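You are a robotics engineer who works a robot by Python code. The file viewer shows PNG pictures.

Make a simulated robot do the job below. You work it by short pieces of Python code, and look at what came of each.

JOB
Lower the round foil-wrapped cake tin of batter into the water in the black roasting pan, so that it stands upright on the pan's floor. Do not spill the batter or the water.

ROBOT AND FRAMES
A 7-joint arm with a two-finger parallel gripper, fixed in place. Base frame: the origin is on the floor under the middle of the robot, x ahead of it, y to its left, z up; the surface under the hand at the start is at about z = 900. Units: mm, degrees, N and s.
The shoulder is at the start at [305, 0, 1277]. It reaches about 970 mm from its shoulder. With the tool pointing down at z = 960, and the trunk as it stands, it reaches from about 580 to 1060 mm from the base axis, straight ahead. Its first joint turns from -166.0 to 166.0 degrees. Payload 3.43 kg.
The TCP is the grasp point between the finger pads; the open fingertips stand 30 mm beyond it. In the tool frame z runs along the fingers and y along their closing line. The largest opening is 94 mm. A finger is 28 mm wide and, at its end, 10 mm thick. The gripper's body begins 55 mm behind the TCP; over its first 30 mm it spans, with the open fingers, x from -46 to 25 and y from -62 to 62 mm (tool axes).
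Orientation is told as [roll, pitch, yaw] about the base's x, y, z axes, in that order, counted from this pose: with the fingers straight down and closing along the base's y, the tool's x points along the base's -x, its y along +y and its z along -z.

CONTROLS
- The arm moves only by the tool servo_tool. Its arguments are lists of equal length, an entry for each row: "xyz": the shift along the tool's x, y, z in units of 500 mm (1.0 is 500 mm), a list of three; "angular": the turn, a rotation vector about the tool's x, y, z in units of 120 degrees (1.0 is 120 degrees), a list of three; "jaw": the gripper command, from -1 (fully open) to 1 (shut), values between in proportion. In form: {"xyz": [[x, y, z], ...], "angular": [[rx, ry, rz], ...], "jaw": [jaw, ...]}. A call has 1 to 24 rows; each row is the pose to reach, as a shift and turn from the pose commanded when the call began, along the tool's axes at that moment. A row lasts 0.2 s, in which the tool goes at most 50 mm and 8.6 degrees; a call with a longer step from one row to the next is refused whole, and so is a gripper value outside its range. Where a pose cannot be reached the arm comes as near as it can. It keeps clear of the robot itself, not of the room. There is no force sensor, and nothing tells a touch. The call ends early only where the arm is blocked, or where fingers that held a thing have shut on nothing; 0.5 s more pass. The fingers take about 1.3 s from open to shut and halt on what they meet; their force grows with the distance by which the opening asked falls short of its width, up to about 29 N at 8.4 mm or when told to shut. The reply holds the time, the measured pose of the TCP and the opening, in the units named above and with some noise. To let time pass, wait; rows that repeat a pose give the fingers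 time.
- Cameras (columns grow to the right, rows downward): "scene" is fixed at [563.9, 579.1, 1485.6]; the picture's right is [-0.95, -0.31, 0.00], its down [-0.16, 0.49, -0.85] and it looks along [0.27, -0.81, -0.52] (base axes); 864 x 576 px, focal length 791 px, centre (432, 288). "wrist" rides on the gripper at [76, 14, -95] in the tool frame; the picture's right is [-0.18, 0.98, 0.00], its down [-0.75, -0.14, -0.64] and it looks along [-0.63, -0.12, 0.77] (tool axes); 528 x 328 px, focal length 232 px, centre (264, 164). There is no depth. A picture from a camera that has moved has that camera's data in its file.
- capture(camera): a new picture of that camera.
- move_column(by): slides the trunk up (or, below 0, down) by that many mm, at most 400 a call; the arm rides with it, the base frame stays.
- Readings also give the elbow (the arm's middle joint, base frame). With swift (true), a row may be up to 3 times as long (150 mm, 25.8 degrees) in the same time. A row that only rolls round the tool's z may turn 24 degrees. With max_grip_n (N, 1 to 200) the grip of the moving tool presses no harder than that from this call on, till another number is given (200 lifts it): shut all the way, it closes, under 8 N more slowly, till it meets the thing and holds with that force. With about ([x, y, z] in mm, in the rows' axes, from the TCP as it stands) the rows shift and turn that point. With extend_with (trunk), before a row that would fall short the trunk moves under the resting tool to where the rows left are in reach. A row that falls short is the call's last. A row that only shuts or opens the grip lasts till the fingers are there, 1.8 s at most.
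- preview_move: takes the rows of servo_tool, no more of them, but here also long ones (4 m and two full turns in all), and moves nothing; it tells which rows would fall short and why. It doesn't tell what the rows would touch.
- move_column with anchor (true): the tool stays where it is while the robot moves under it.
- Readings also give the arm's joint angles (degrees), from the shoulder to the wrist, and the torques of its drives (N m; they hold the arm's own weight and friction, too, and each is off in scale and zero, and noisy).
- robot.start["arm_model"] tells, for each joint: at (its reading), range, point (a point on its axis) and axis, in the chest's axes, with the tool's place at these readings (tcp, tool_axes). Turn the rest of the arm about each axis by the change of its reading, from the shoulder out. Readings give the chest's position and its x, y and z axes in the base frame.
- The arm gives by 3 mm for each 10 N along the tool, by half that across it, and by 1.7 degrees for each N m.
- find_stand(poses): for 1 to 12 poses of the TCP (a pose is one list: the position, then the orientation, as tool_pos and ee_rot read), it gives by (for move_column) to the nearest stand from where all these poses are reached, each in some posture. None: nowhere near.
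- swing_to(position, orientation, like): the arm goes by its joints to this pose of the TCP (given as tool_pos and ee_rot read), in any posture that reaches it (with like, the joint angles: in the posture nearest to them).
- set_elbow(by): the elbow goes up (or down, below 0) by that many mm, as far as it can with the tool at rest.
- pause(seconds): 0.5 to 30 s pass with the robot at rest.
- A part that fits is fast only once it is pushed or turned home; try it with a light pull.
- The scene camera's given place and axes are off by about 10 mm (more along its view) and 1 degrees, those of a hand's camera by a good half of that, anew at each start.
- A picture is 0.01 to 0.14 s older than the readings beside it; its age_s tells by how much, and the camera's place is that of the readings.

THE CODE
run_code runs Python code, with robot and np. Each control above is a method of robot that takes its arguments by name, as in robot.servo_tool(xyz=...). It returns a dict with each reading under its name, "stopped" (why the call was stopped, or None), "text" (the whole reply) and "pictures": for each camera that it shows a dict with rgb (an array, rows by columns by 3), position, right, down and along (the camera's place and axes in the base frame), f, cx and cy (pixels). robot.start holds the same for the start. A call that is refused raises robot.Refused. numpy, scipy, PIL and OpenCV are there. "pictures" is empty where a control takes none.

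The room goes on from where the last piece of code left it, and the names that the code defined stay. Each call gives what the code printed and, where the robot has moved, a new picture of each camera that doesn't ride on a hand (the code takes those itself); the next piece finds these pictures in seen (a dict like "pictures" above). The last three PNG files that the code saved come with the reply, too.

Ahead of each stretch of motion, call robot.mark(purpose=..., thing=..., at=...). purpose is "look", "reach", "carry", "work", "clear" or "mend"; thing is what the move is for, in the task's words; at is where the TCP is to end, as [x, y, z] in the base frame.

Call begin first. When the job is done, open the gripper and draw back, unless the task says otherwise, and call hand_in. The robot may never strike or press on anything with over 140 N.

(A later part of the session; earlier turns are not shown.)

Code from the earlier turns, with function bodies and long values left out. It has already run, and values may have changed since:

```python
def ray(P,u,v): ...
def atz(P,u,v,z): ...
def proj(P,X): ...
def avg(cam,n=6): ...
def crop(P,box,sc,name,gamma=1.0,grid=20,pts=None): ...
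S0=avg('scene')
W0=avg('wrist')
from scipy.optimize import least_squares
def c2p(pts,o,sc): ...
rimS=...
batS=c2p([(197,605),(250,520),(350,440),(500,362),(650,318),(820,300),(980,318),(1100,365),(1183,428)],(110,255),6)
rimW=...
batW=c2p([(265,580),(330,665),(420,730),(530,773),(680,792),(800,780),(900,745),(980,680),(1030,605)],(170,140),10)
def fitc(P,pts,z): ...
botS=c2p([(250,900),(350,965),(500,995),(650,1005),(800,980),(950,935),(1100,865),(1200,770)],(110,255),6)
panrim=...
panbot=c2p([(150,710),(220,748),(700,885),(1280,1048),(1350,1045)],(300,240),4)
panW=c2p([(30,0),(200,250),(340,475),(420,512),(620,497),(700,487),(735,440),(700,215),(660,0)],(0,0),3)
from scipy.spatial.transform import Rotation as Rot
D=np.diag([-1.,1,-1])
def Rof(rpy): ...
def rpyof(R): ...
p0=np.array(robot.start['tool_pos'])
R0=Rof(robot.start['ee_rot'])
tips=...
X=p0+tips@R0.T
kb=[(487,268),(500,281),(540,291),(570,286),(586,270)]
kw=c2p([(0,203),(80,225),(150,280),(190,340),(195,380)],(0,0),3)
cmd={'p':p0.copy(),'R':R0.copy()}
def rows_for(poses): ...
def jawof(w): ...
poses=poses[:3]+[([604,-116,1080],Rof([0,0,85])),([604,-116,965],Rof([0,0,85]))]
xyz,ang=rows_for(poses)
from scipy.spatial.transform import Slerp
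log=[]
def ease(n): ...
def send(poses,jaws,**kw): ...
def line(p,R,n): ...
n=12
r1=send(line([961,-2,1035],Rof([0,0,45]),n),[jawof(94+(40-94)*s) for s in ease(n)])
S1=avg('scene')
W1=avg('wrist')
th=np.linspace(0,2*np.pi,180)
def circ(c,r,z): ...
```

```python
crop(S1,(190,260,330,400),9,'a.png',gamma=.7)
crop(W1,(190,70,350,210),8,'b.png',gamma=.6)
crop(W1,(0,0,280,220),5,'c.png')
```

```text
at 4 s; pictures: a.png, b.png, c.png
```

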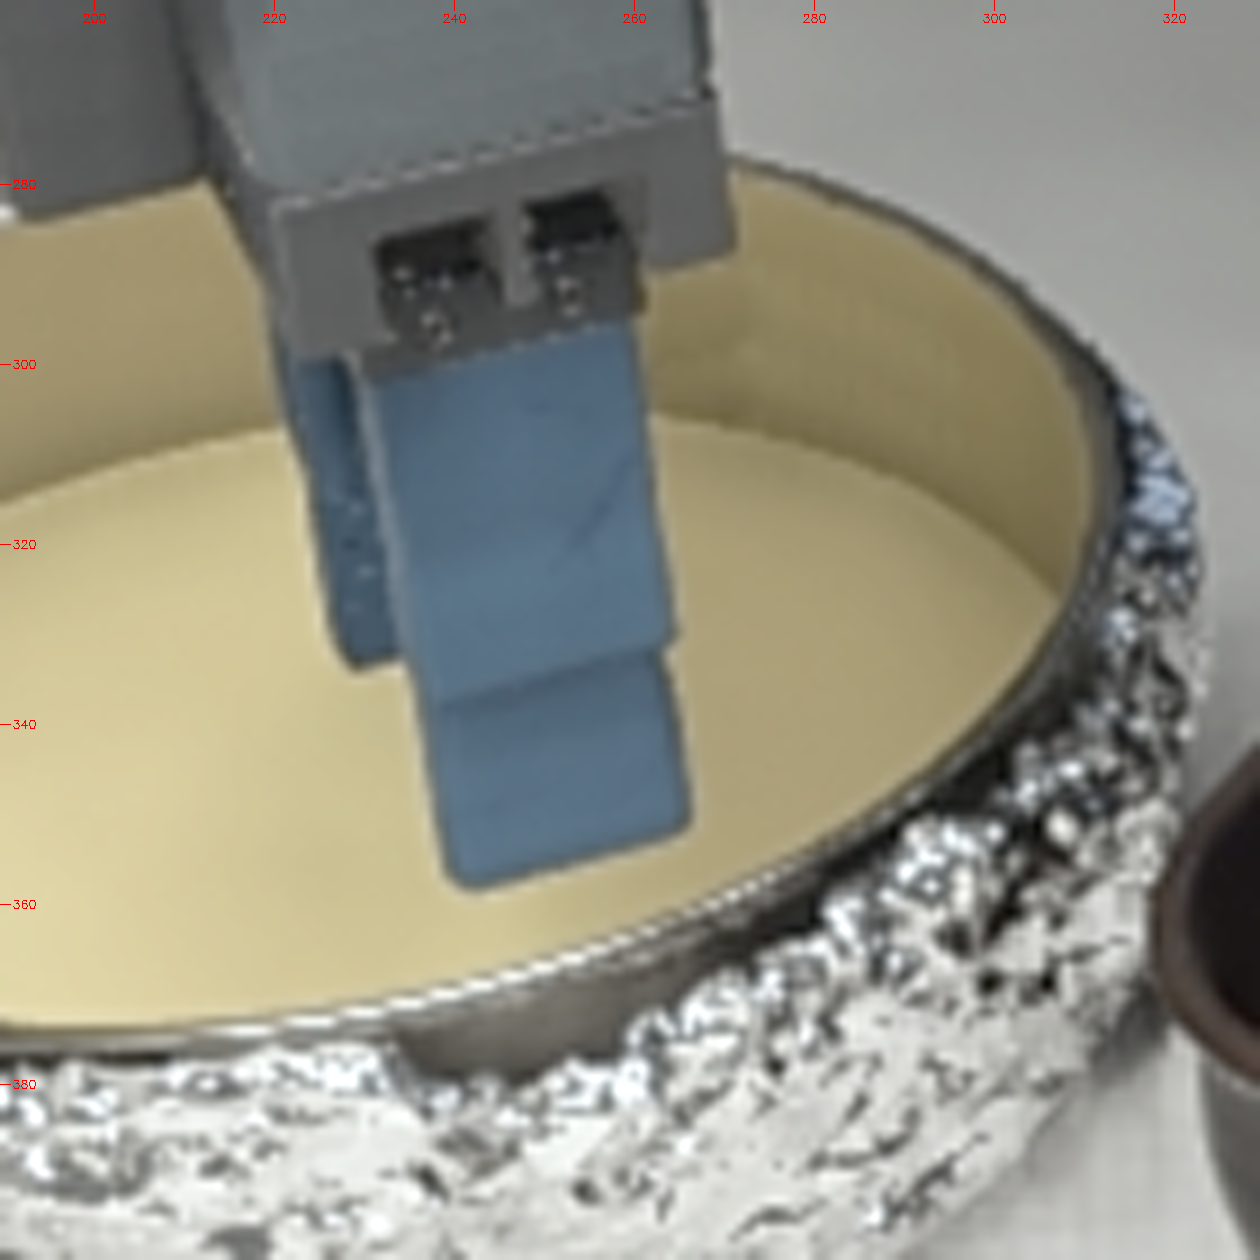

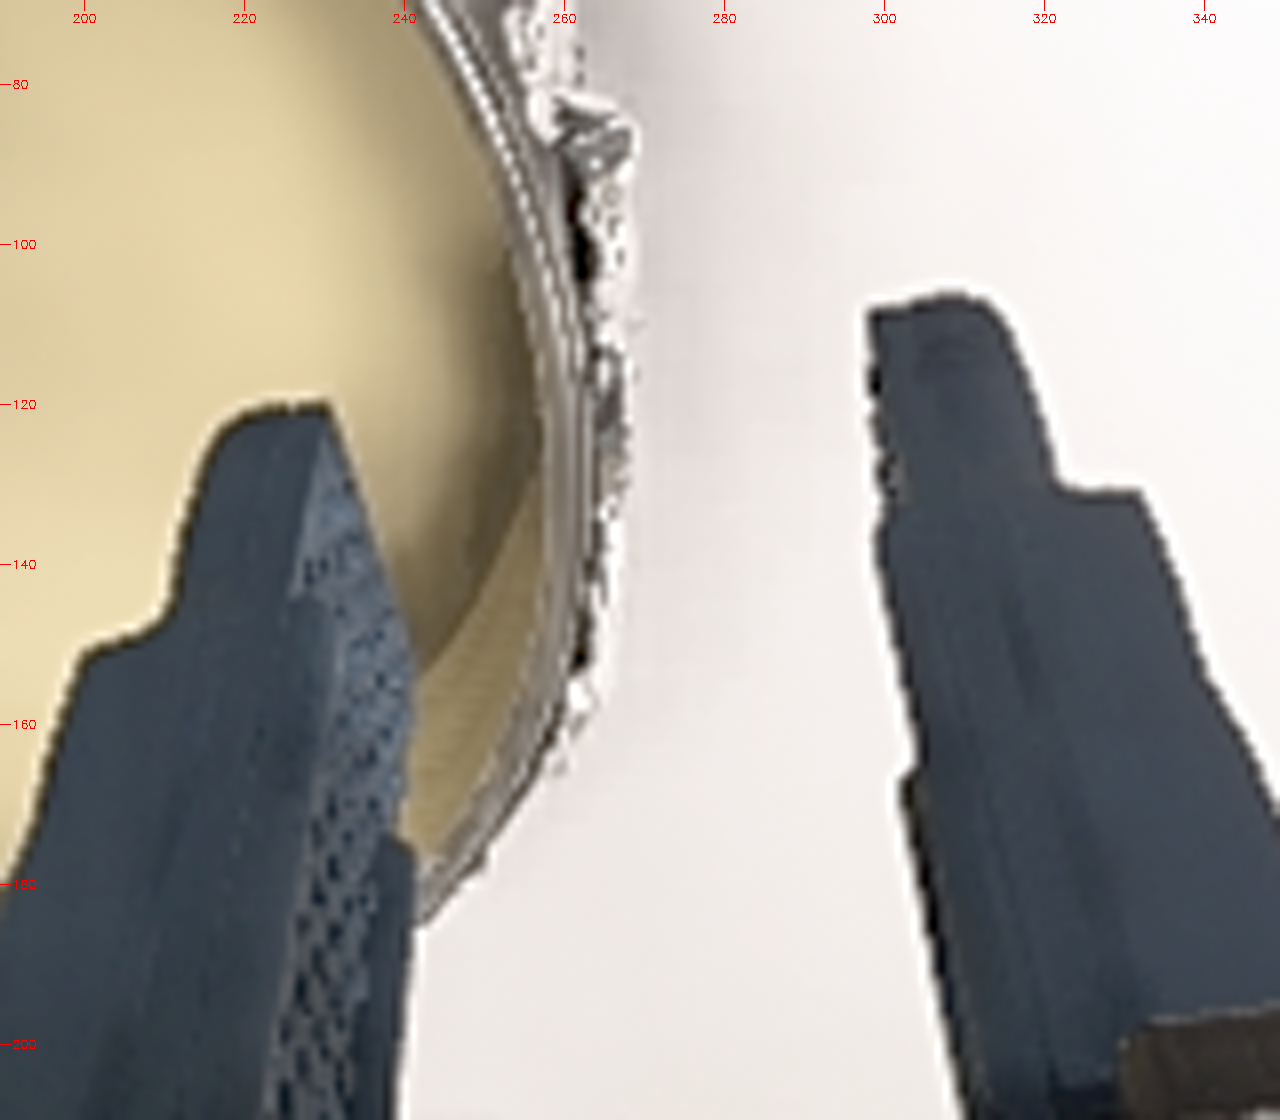

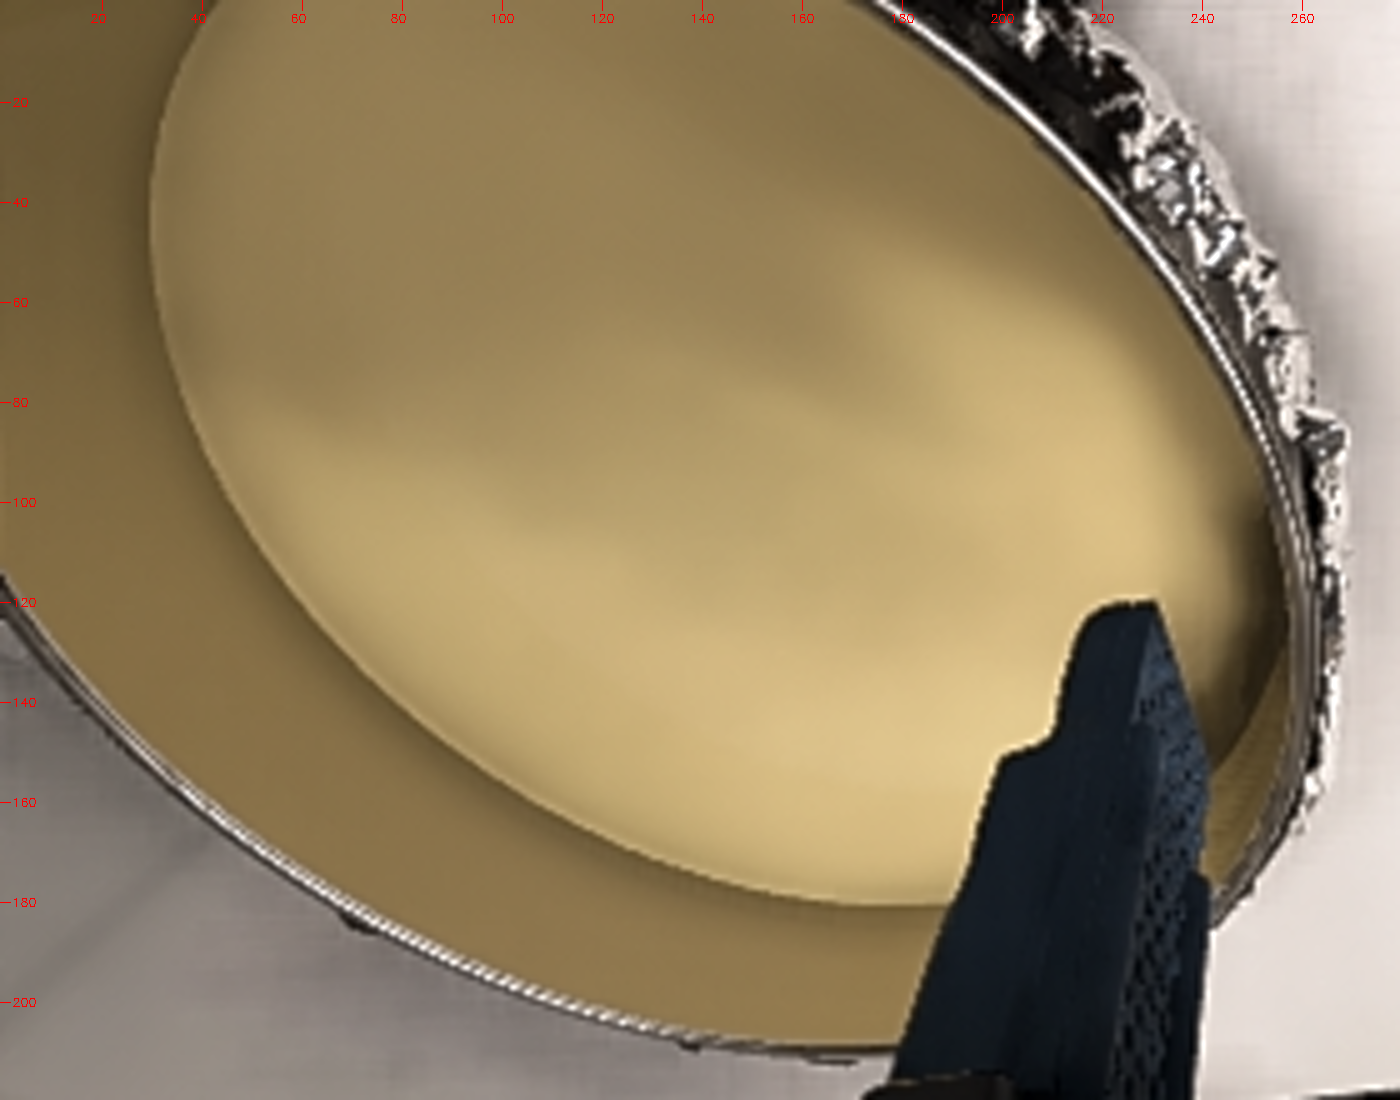

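```python
rimW1=np.vstack([c2p([(850,0),(950,68),(1050,158),(1150,275),(1220,390),(0,570),(100,700),(200,797),(350,900),(500,972),(650,1020),(800,1042),(890,1043)],(0,0),5),c2p([(500,220),(538,400),(535,580),(490,735),(430,850)],(190,70),8)])
batW1=np.vstack([c2p([(208,0),(168,80),(150,200),(162,330),(210,465),(300,605),(400,705),(550,812),(700,875),(850,904),(940,905)],(0,0),5),c2p([(425,672),(480,590),(530,490)],(190,70),8)])
p1=np.array(r1['tool_pos']);R1=Rof(r1['ee_rot'])
def corr(P,q):
    M=np.stack([P['right'],P['down'],P['along']],1)
    M2=M@Rot.from_rotvec(q[3:6],degrees=True).as_matrix()
    Q=dict(P); Q['position']=P['position']+M@q[:3]; Q['right'],Q['down'],Q['along']=M2.T; Q['k']=q[6]; return Q
def und(P,pts):
    pts=np.asarray(pts,float); c=np.array([P['cx'],P['cy']]); n=(pts-c)/P['f']; return c+P['f']*n*(1+P.get('k',0)*(n**2).sum(-1,keepdims=True))
thf=np.linspace(0,2*np.pi,721)
def curve_res(P,pts,X):
    c=proj(P,X); pts=und(P,pts); out=[]
    for p in pts:
        i=np.argmin(((c[:-1]-p)**2).sum(1)); t=c[i+1]-c[i]; t/=np.linalg.norm(t)+1e-9
        out.append(t[0]*(p-c[i])[1]-t[1]*(p-c[i])[0])
    return np.array(out)
def circf(c,r,z): return np.stack([c[0]+r*np.cos(thf),c[1]+r*np.sin(thf),z+0*thf],1)
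def rrect(c,a,L,Wd,rc,z):
    pts=[]
    for k,(sx,sy) in enumerate([(1,1),(-1,1),(-1,-1),(1,-1)]):
        t=np.linspace(k*np.pi/2,(k+1)*np.pi/2,30)
        pts.append(np.stack([sx*(L-rc)+rc*np.cos(t),sy*(Wd-rc)+rc*np.sin(t)],1))
    out=[]
    for k in range(4):
        out.append(pts[k]); out.append(np.linspace(pts[k][-1],pts[(k+1)%4][0],80)[1:-1])
    o=np.vstack(out+[pts[0][:1]]); ca,sa=np.cos(np.radians(a)),np.sin(np.radians(a))
    o=o@np.array([[ca,sa],[-sa,ca]])+c
    return np.c_[o,np.full(len(o),z)]
panS=c2p([(72,490),(1590,390),(1565,345),(1480,301),(1000,196),(720,141),(500,100),(400,118),(200,338),(130,580),(400,652),(900,803),(1300,902),(1400,897)],(300,240),4)
def res(x):
    qw,qs=x[:7],x[7:14]; cx,cy,rr,zr,rb,zb,hw=x[14:21]; pn=x[21:]
    w0,w1,s=corr(W0,qw),corr(W1,qw),corr(S0,qs)
    o=[]
    for P,a,b,sg in ((w0,rimW,batW,.5),(w1,rimW1,batW1,.6),(s,rimS,batS,.6)):
        o+= [curve_res(P,a,circf((cx,cy),rr,zr))/sg,curve_res(P,b,circf((cx,cy),rb,zb))/sg]
    X=rrect(pn[:2],*pn[2:])
    o+=[curve_res(s,panS,X)/1.2,curve_res(w0,panW,X)/1.2]
    f=lambda P,p,R,T,uv,sg:((proj(P,p+np.array(T)@R.T)-und(P,uv))/sg).ravel()
    o.append(f(w0,p0,R0,[[hw,-47,30],[-hw,-47,30],[hw,47,30],[-hw,47,30]],c2p([(357,187),(422,322),(978,84),(974,240)],(100,80),4),1))
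    o.append(f(w1,p1,R1,[[hw,-19.9,30],[-hw,-19.9,30],[hw,19.9,30]],c2p([(330,400),(418,690),(866,310)],(190,70),8),1))
    o.append(f(s,p0,R0,[[hw,-47,30],[hw,55,30],[-hw,55,30]],c2p([(664,762),(462,1138),(230,1102)],(400,90),6),1.5))
    o.append(f(s,p1,R1,[[-hw,-19.9,30],[hw,28,30],[-hw,28,30]],c2p([(355,672),(693,828),(462,893)],(190,260),9),1.2))
    o+=[qw[:3]/4,qw[3:6]/.5,[qw[6]/.01],qs[:3]/np.array([7,7,12]),qs[3:6]/.8,[qs[6]/.03],[(hw-13)/1]]
    return np.concatenate(o)
x0=np.r_[np.zeros(14),1035,-75,101,971,100,930,13,706,-125,-5,190,135,40,972]
sol=least_squares(res,x0,diff_step=None,x_scale=np.r_[np.ones(6),.01,np.ones(6),.01,np.ones(14)])
sd=np.sqrt(np.diag(np.linalg.inv(sol.jac.T@sol.jac)))
np.set_printoptions(suppress=True,linewidth=160)
for a,b in ((0,7),(7,14),(14,21),(21,28)): print(sol.x[a:b].round(2),sd[a:b].round(2))
print(np.sqrt(np.mean(sol.fun**2)), sol.fun.round(1))
qw,qs=sol.x[:7],sol.x[7:14]
Sc=corr(S0,qs); Wc=corr(W0,qw)
for z in (895,900,905): print(z,'bottom',fitc(Sc,und(Sc,botS),z),'kettle',fitc(Sc,und(Sc,kb),z),fitc(Wc,und(Wc,kw),z))
print(np.array([atz(Sc,u,v,900)[:2] for u,v in und(Sc,panbot)]).round().tolist())
```

```text
[-3.75 -3.91 -1.05 -0.41  0.05 -0.25  0.01] [0.37 0.34 0.79 0.07 0.08 0.19 0.  ]
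[  4.22  -3.08 -13.91  -0.37  -0.09   0.57   0.  ] [2.41 1.66 4.02 0.13 0.19 0.16 0.02]
[1041.98  -80.52  103.49  965.51  103.88  920.14   13.81] [0.67 0.53 0.41 0.79 0.61 1.13 0.25]
[ 700.3  -126.95   -5.32  191.77  135.97   43.84  966.99] [1.36 2.07 0.37 1.91 1.1  4.18 2.1 ]
0.6941983663056984 [ 1.2  1.5  0.7 -0.2  0.1  0.3  0.8  0.2  0.3 -0.  -0.1  1.   1.  -0.1 -0.1 -0.5 -0.5  0.1  0.4  0.5  0.7  0.6 -0.9 -1.  -0.1  0.5  0.2  0.2 -0.1  0.4  0.6
  1.   0.  -0.8 -0.8 -0.7  0.   0.4 -0.2 -0.8 -1.4 -0.2  0.2  0.1 -1.3 -0.5  0.2  0.7  0.   0.7  0.4  0.5  0.9  0.3  0.1  1.3  0.3  0.8  0.1 -1.1 -1.1 -0.4
  0.8 -0.5 -0.9  1.2  0.2 -1.1 -1.7 -1.  -0.3  0.2 -0.2 -0.2  0.   0.1 -1.1 -0.5  0.1  0.5  0.  -0.9 -0.2 -0.7 -0.1  0.3  0.2  1.   0.3  0.4  1.1 -0.6  0.2
 -0.6  1.9 -0.  -0.1  0.1 -2.1 -0.2  0.9  0.5 -0.2 -0.7  0.2 -0.7 -0.5  0.2 -1.4  0.4  0.1  0.3 -0.6  0.7  1.  -0.9  0.9 -1.7 -0.  -0.4 -0.8 -0.  -0.4 -0.8
  0.8 -0.6 -0.5  0.6 -0.3 -0.2 -0.6 -0.1 -0.9 -1.  -0.3 -0.8  0.1 -0.5  1.2  0.6 -0.4 -1.2 -0.5 -0.1  0.7  0.1  0.8]
895 bottom (array([1047.1,  -90.6,  112.7]), np.float64(0.79)) kettle (array([ 732.5, -443.1,   74.7]), np.float64(0.32)) (array([ 731.7, -447. ,   76.9]), np.float64(1.07))
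900 bottom (array([1043. ,  -85. ,  111.8]), np.float64(0.78)) kettle (array([ 731.1, -434.5,   74.1]), np.float64(0.31)) (array([ 730.4, -441. ,   76. ]), np.float64(1.06))
905 bottom (array([1038.9,  -79.3,  110.8]), np.float64(0.78)) kettle (array([ 729.6, -425.9,   73.5]), np.float64(0.31)) (array([ 729. , -434.9,   75.1]), np.float64(1.04))
[[876.0, -29.0], [850.0, -20.0], [709.0, -9.0], [556.0, 3.0], [540.0, -3.0]]
at 4 s; pictures: none, as the robot has not moved
```

```python
robot.mark(purpose='reach',thing='foil-wrapped cake tin',at=[967,-6,961])
n=7
r2=send(line([967,-6,961],Rof([0,0,45]),n),[jawof(40)]*n)
S2=avg('scene'); W2=avg('wrist')
W2c=corr(W2,qw)
crop(W2,(0,0,528,328),3,'a.png',pts=[(proj(W2c,circ((1042,-80.5),103.5,965.5))-.5,(255,0,0)),(proj(W2c,circ((1042,-80.5),103.9,920.1))-.5,(0,0,255))])
crop(S2,(110,255,350,435),6,'b.png')
```

```text
clock: 5.4
tool_pos: [967.6, -5.4, 963.6]
ee_rot: [0.3, 0.1, 44.8]
width: 39.8
joint angles: [33.5, 80.4, -92.0, 69.6, 81.9, -84.9, -8.2]
joint torques: [2.92, 32.12, 10.14, 3.1, -0.08, -0.02, 0.23]
elbow: [655.9, -186.5, 1206.7]
joints allow a turn about the tool's z of: [180.0, -160.0]
trunk travel left (down, up): [-392.0, 98.0]
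chest position: [307.2, -1.0, 1274.6]
chest axes: [[1.0, 0.0, -0.0018], [0.0, 1.0, 0.0001], [0.0018, -0.0001, 1.0]]
at 5 s; pictures: scene, a.png, b.png
```

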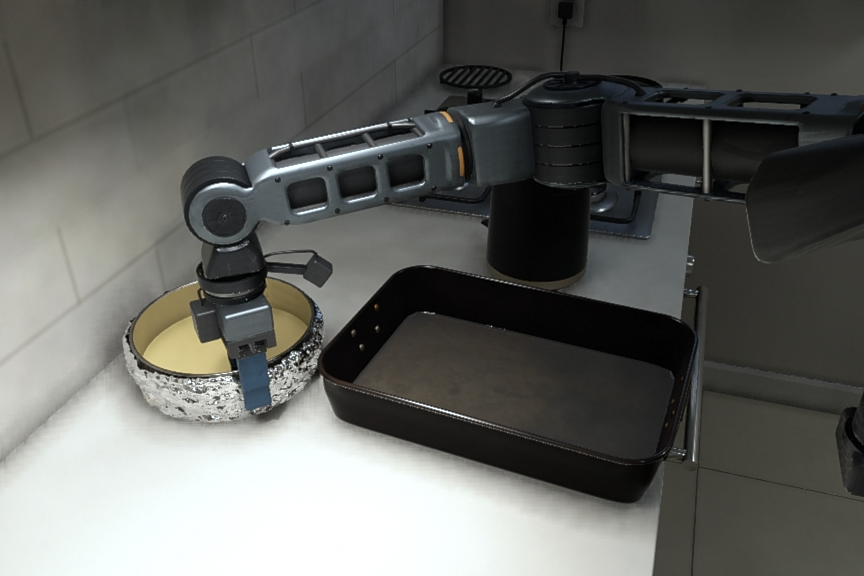

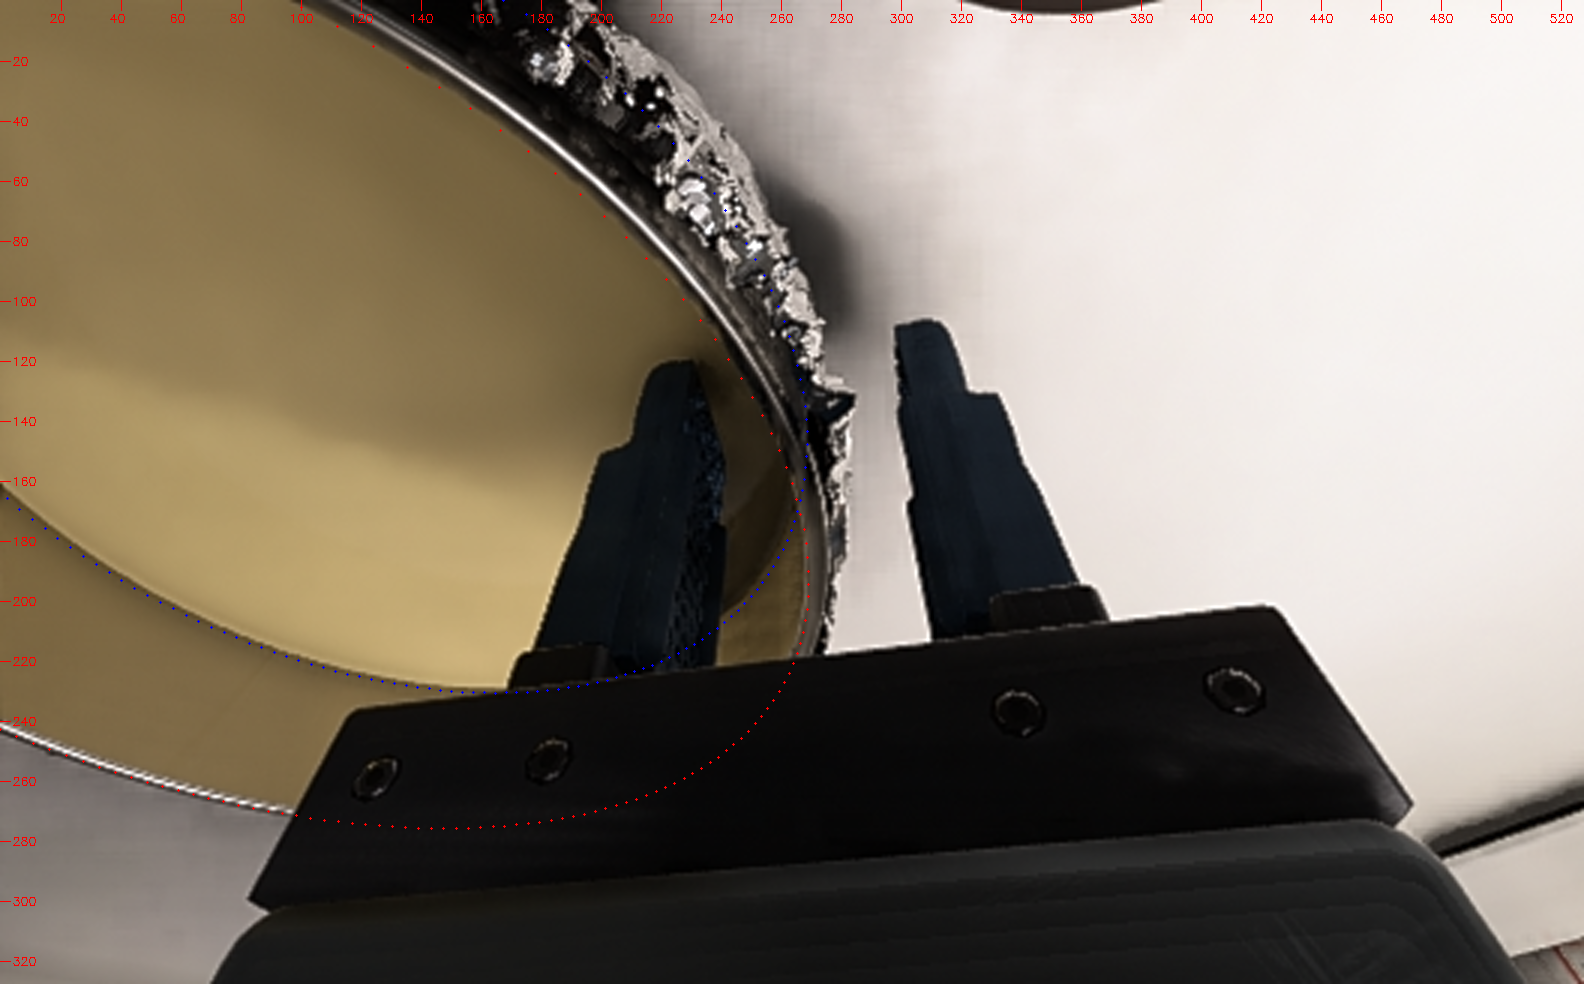

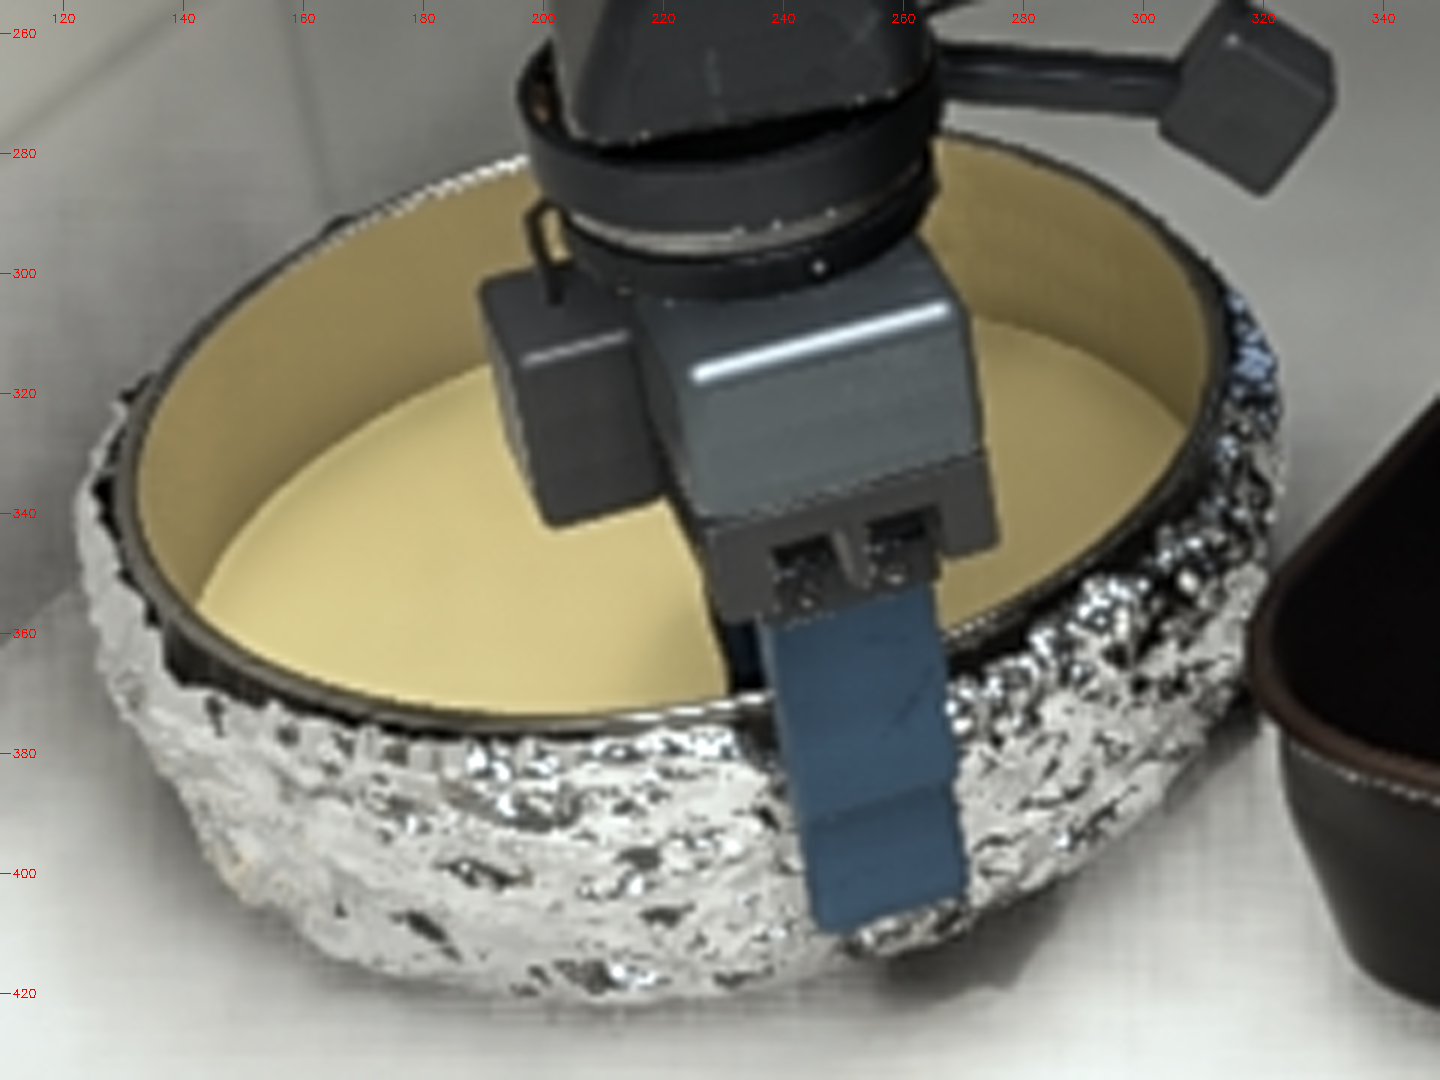

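```python
rimW2=c2p([(292,0),(400,58),(500,122),(600,203),(700,312),(765,415),(798,510),(805,590),(795,655),(0,718),(100,757),(200,786),(290,806)],(0,0),3)
batW2=c2p([(0,484),(100,560),(200,618),(300,656),(400,680),(480,688),(730,608),(765,565),(790,515)],(0,0),3)
from scipy.ndimage import map_coordinates
def refine(P,pts,X,rng=2.5,ch='lum'):
    # snap points to the strongest edge along the curve's normal
    im=P['rgb'].astype(float); g=im.mean(2) if ch=='lum' else (im[...,0]+im[...,1])/2-im[...,2]
    c=proj(P,X); out=[]
    for p in pts:
        i=np.argmin(((c[:-1]-p)**2).sum(1)); t=c[i+1]-c[i]; t/=np.linalg.norm(t); nn=np.array([-t[1],t[0]])
        s=np.linspace(-rng,rng,41)
        v=np.mean([map_coordinates(g,[(p[1]-.5+s*nn[1]+k*t[1]),(p[0]-.5+s*nn[0]+k*t[0])],order=3,mode='nearest') for k in (-2,-1,0,1,2)],0)
        out.append(p+nn*s[np.argmax(np.abs(np.gradient(v)))])
    return np.array(out)
Xr,Xb=circf((1042,-80.5),103.5,965.5),circf((1042,-80.5),103.9,920.1)
views=[]
for P,q,a,b in ((W0,qw,rimW,batW),(W1,qw,rimW1,batW1),(W2,qw,rimW2,batW2),(S0,qs,rimS,batS)):
    Pc=corr(P,q); a2=refine(Pc,a,Xr,2,'yel'); b2=refine(Pc,b,Xb,2); print(np.linalg.norm(a2-a,axis=1).round(1),np.linalg.norm(b2-b,axis=1).round(1)); views.append((a2,b2))
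p2=np.array(r2['tool_pos']);R2=Rof(r2['ee_rot'])
def res(x):
    qw,qs=x[:7],x[7:14]; cx,cy,rr,zr,rb,zb,hw=x[14:21]; pn=x[21:28]; e=x[28:46].reshape(3,6)
    w0,w1,w2=[corr(corr(P,qw),np.r_[ee,qw[6]]) for P,ee in zip((W0,W1,W2),e)]; s=corr(S0,qs)
    o=[]
    for P,(a,b),sg in zip((w0,w1,w2,s),views,(.4,.6,1,.5)):
        o+= [curve_res(P,a,circf((cx,cy),rr,zr))/sg,curve_res(P,b,circf((cx,cy),rb,zb))/.5]
    X=rrect(pn[:2],*pn[2:])
    o+=[curve_res(s,panS,X)/1.2,curve_res(w0,panW,X)/1.2]
    f=lambda P,p,R,T,uv,sg:((proj(P,p+np.array(T)@R.T)-und(P,uv))/sg).ravel()
    o.append(f(corr(W0,qw),p0,R0,[[hw,-47,30],[-hw,-47,30],[hw,47,30],[-hw,47,30]],c2p([(357,187),(422,322),(978,84),(974,240)],(100,80),4),1))
    o.append(f(corr(W1,qw),p1,R1,[[hw,-19.9,30],[-hw,-19.9,30],[hw,19.9,30]],c2p([(330,400),(418,690),(866,310)],(190,70),8),1))
    o.append(f(s,p0,R0,[[hw,-47,30],[hw,55,30],[-hw,55,30]],c2p([(664,762),(462,1138),(230,1102)],(400,90),6),1.5))
    o.append(f(s,p1,R1,[[-hw,-19.9,30],[hw,28,30],[-hw,28,30]],c2p([(355,672),(693,828),(462,893)],(190,260),9),1.2))
    o.append(f(s,p2,R2,[[hw,28,30],[-hw,28,30]],c2p([(968,895),(825,938)],(110,255),6),1.2))
    o+=[qw[:3]/4,qw[3:6]/.5,[qw[6]/.01],qs[:3]/np.array([7,7,12]),qs[3:6]/.8,[qs[6]/.03],[(hw-13.5)/.7],(e/np.array([.5,.5,.5,.12,.12,.12])).ravel()]
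    return np.concatenate(o)
sol2=least_squares(res,np.r_[sol.x,np.zeros(18)],x_scale=np.r_[np.ones(6),.01,np.ones(6),.01,np.ones(32)],loss='soft_l1')
sd=np.sqrt(np.diag(np.linalg.inv(sol2.jac.T@sol2.jac)))
for a,b in ((0,7),(7,14),(14,21),(21,28),(28,46)): print(sol2.x[a:b].round(2),sd[a:b].round(2))
print(np.sqrt(np.mean(sol2.fun**2)))
qw,qs=sol2.x[:7],sol2.x[7:14]
print('tin centre in tool',R2.T@(np.r_[sol2.x[14:16],sol2.x[17]]-p2))
```

```text
[0.1 0.  0.1 0.7 0.4 0.4 0.3 0.6 0.  0.1 0.3 0.9 0.3 0.  0.2] [0.3 0.3 0.1 0.3 0.2 0.6 0.7 0.1 0.4]
[1.2 0.3 0.3 0.1 0.4 0.5 0.5 0.9 0.3 0.3 0.2 0.5 0.1 0.  2.  1.6 1.1 1. ] [1.8 1.3 0.  0.2 0.3 0.4 0.  0.3 0.1 0.1 0.2 0.3 0.3 1.7]
[0.7 0.2 0.4 0.7 1.4 0.1 2.  0.8 1.8 0.8 0.1 1.1 0. ] [0.2 0.1 0.5 0.1 0.1 0.2 0.3 0.8 2. ]
[0.2 0.4 0.  0.6 0.3 0.  0.4 0.9 1.1 0.6 0.7 1.4 1.1 0.4 0.2 0.  0.4 0. ] [0.2 0.1 0.6 0.3 0.1 0.1 0.1 0.6 0.3]
[-4.42 -3.52 -2.44 -0.37  0.22 -0.04  0.01] [0.56 0.57 1.01 0.17 0.17 0.21 0.  ]
[  6.11  -3.17 -10.86  -0.36  -0.3    0.39   0.  ] [3.01 1.74 4.36 0.14 0.24 0.18 0.02]
[1042.53  -80.65  103.79  964.69  104.01  919.43   13.77] [0.84 0.82 0.42 0.92 0.61 1.18 0.28]
[ 701.2  -124.58   -5.11  189.87  134.63   41.88  969.53] [1.53 2.62 0.45 2.1  1.36 4.88 2.51]
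[-0.03  0.35  0.01 -0.04  0.   -0.03 -0.36 -0.24 -0.24  0.04 -0.1   0.02  0.17  0.55  0.   -0.12  0.1   0.01] [0.49 0.63 0.49 0.11 0.1  0.12 0.53 0.49 0.5  0.11 0.14 0.12 0.47 0.62 0.45 0.15 0.14 0.12]
0.7173368348103857
tin centre in tool [  -0.13820573 -106.18450897   -1.64238492]
at 5 s; pictures: none, as the robot has not moved
```

```python
robot.mark(purpose='reach',thing='foil-wrapped cake tin',at=[967,-6,953])
ps=line([967,-6.3,953],Rof([0,0,45]),3)
r3=send(ps+[ps[-1]],[jawof(36),jawof(30),jawof(22),1.0])
S3=avg('scene'); W3=avg('wrist')
W3c=corr(W3,qw)
crop(W3,(0,0,528,328),3,'a.png',gamma=.7,pts=[(proj(W3c,circ((1042.5,-80.6),103.8,964.7))-.5,(255,0,0)),(proj(W3c,circ((1042.5,-80.6),104,919.4))-.5,(0,0,255))])
crop(S3,(110,255,350,435),6,'b.png')
```

```text
clock: 6.9
tool_pos: [967.0, -4.8, 955.1]
ee_rot: [-0.4, -0.2, 45.0]
width: 11.3
joint angles: [33.7, 79.8, -92.4, 70.0, 80.7, -84.0, -8.1]
joint torques: [2.35, 33.64, 10.09, 2.65, -0.34, -0.1, 0.27]
elbow: [658.4, -189.0, 1202.5]
joints allow a turn about the tool's z of: [180.0, -160.0]
trunk travel left (down, up): [-392.0, 98.0]
chest position: [307.1, -0.9, 1274.6]
chest axes: [[1.0, 0.0001, -0.0017], [-0.0001, 1.0, 0.0001], [0.0017, -0.0001, 1.0]]
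at 7 s; pictures: scene, a.png, b.png
```

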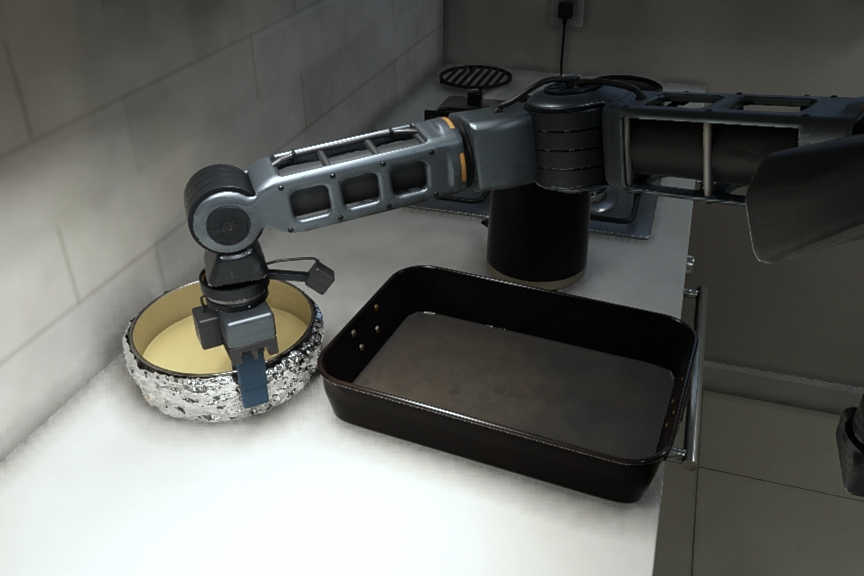

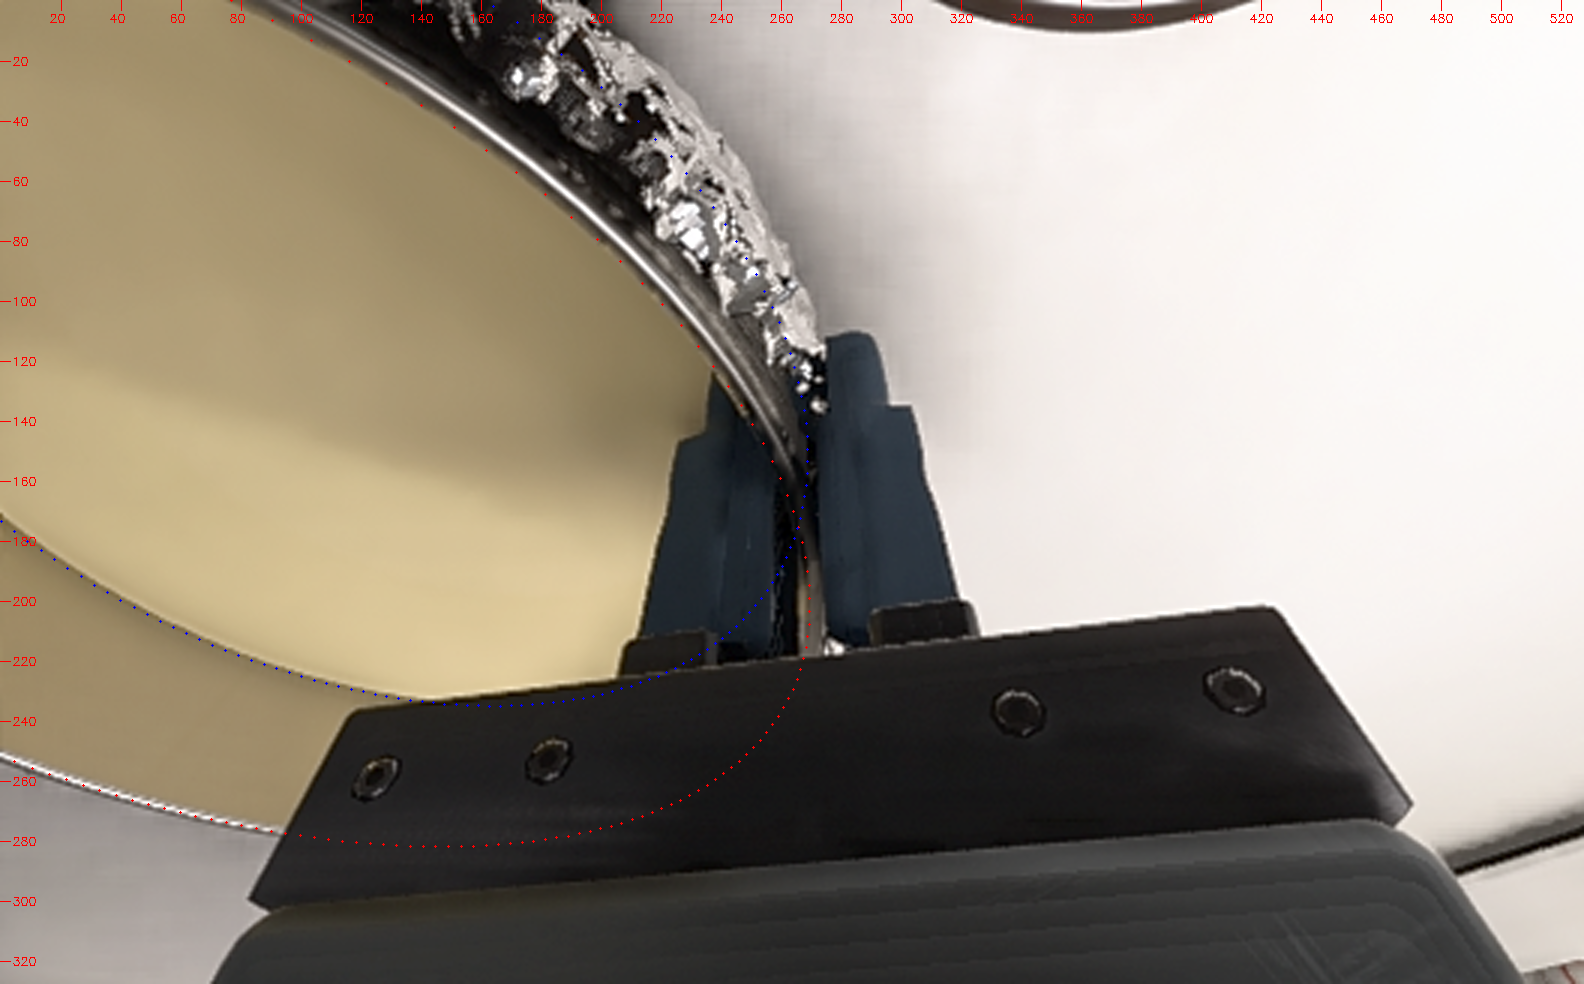

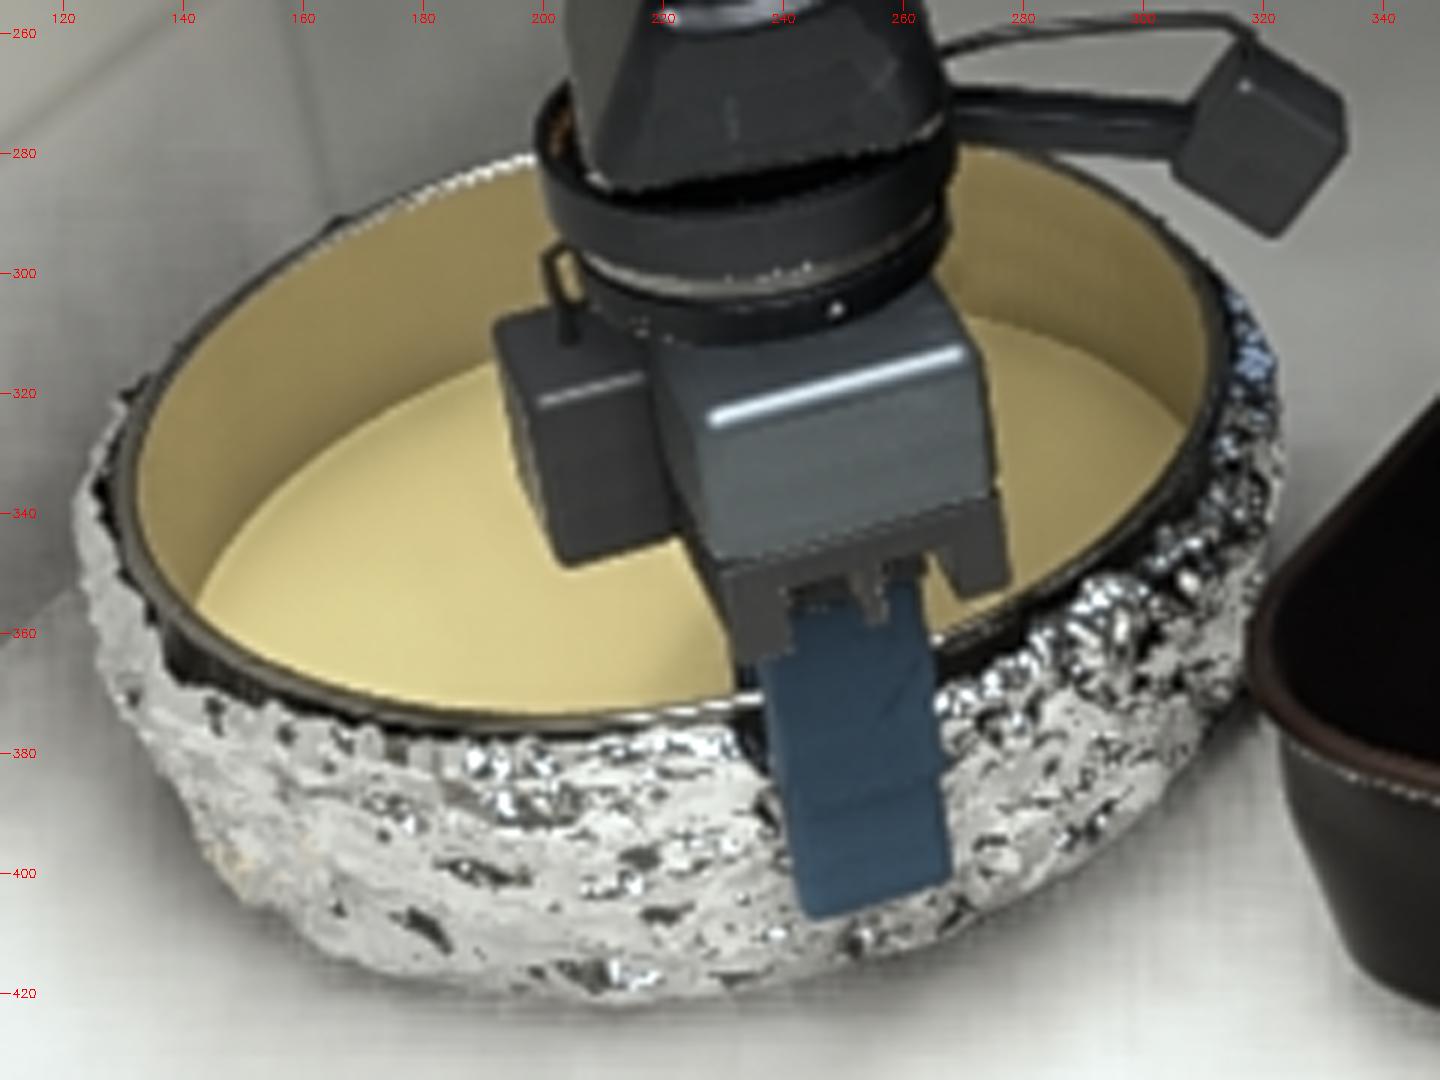

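```python
robot.mark(purpose='carry',thing='foil-wrapped cake tin',at=[967,-6,985])
n=6
r4=send(line([967,-6.3,985],Rof([0,0,45]),n),[1]*n)
S4=avg('scene'); W4=avg('wrist')
p3=np.array(r3['tool_pos']);R3=Rof(r3['ee_rot'])
def carried(X,r): return (X-p3)@R3@Rof(r['ee_rot']).T+np.array(r['tool_pos'])
Xrim=circ((1042.5,-80.6),103.8,964.7)
crop(W4,(0,0,528,328),3,'a.png',gamma=.7,pts=[(proj(corr(W4,qw),carried(Xrim,r4))-.5,(255,0,0))])
crop(S4,(100,235,350,435),6,'b.png',pts=[(proj(corr(S4,qs),carried(Xrim,r4))-.5,(255,0,0))])
```

```text
clock: 9.1
tool_pos: [967.0, -5.1, 986.5]
ee_rot: [0.2, 0.1, 45.0]
width: 12.4
joint angles: [33.9, 81.7, -90.2, 70.7, 82.3, -87.2, -7.9]
joint torques: [1.76, 37.33, 13.75, 2.91, -0.9, 0.14, 0.23]
elbow: [656.3, -190.9, 1217.9]
joints allow a turn about the tool's z of: [180.0, -160.0]
trunk travel left (down, up): [-392.0, 98.0]
chest position: [307.5, -1.0, 1274.5]
chest axes: [[1.0, 0.0, -0.002], [0.0, 1.0, 0.0002], [0.002, -0.0002, 1.0]]
at 9 s; pictures: scene, a.png, b.png
```

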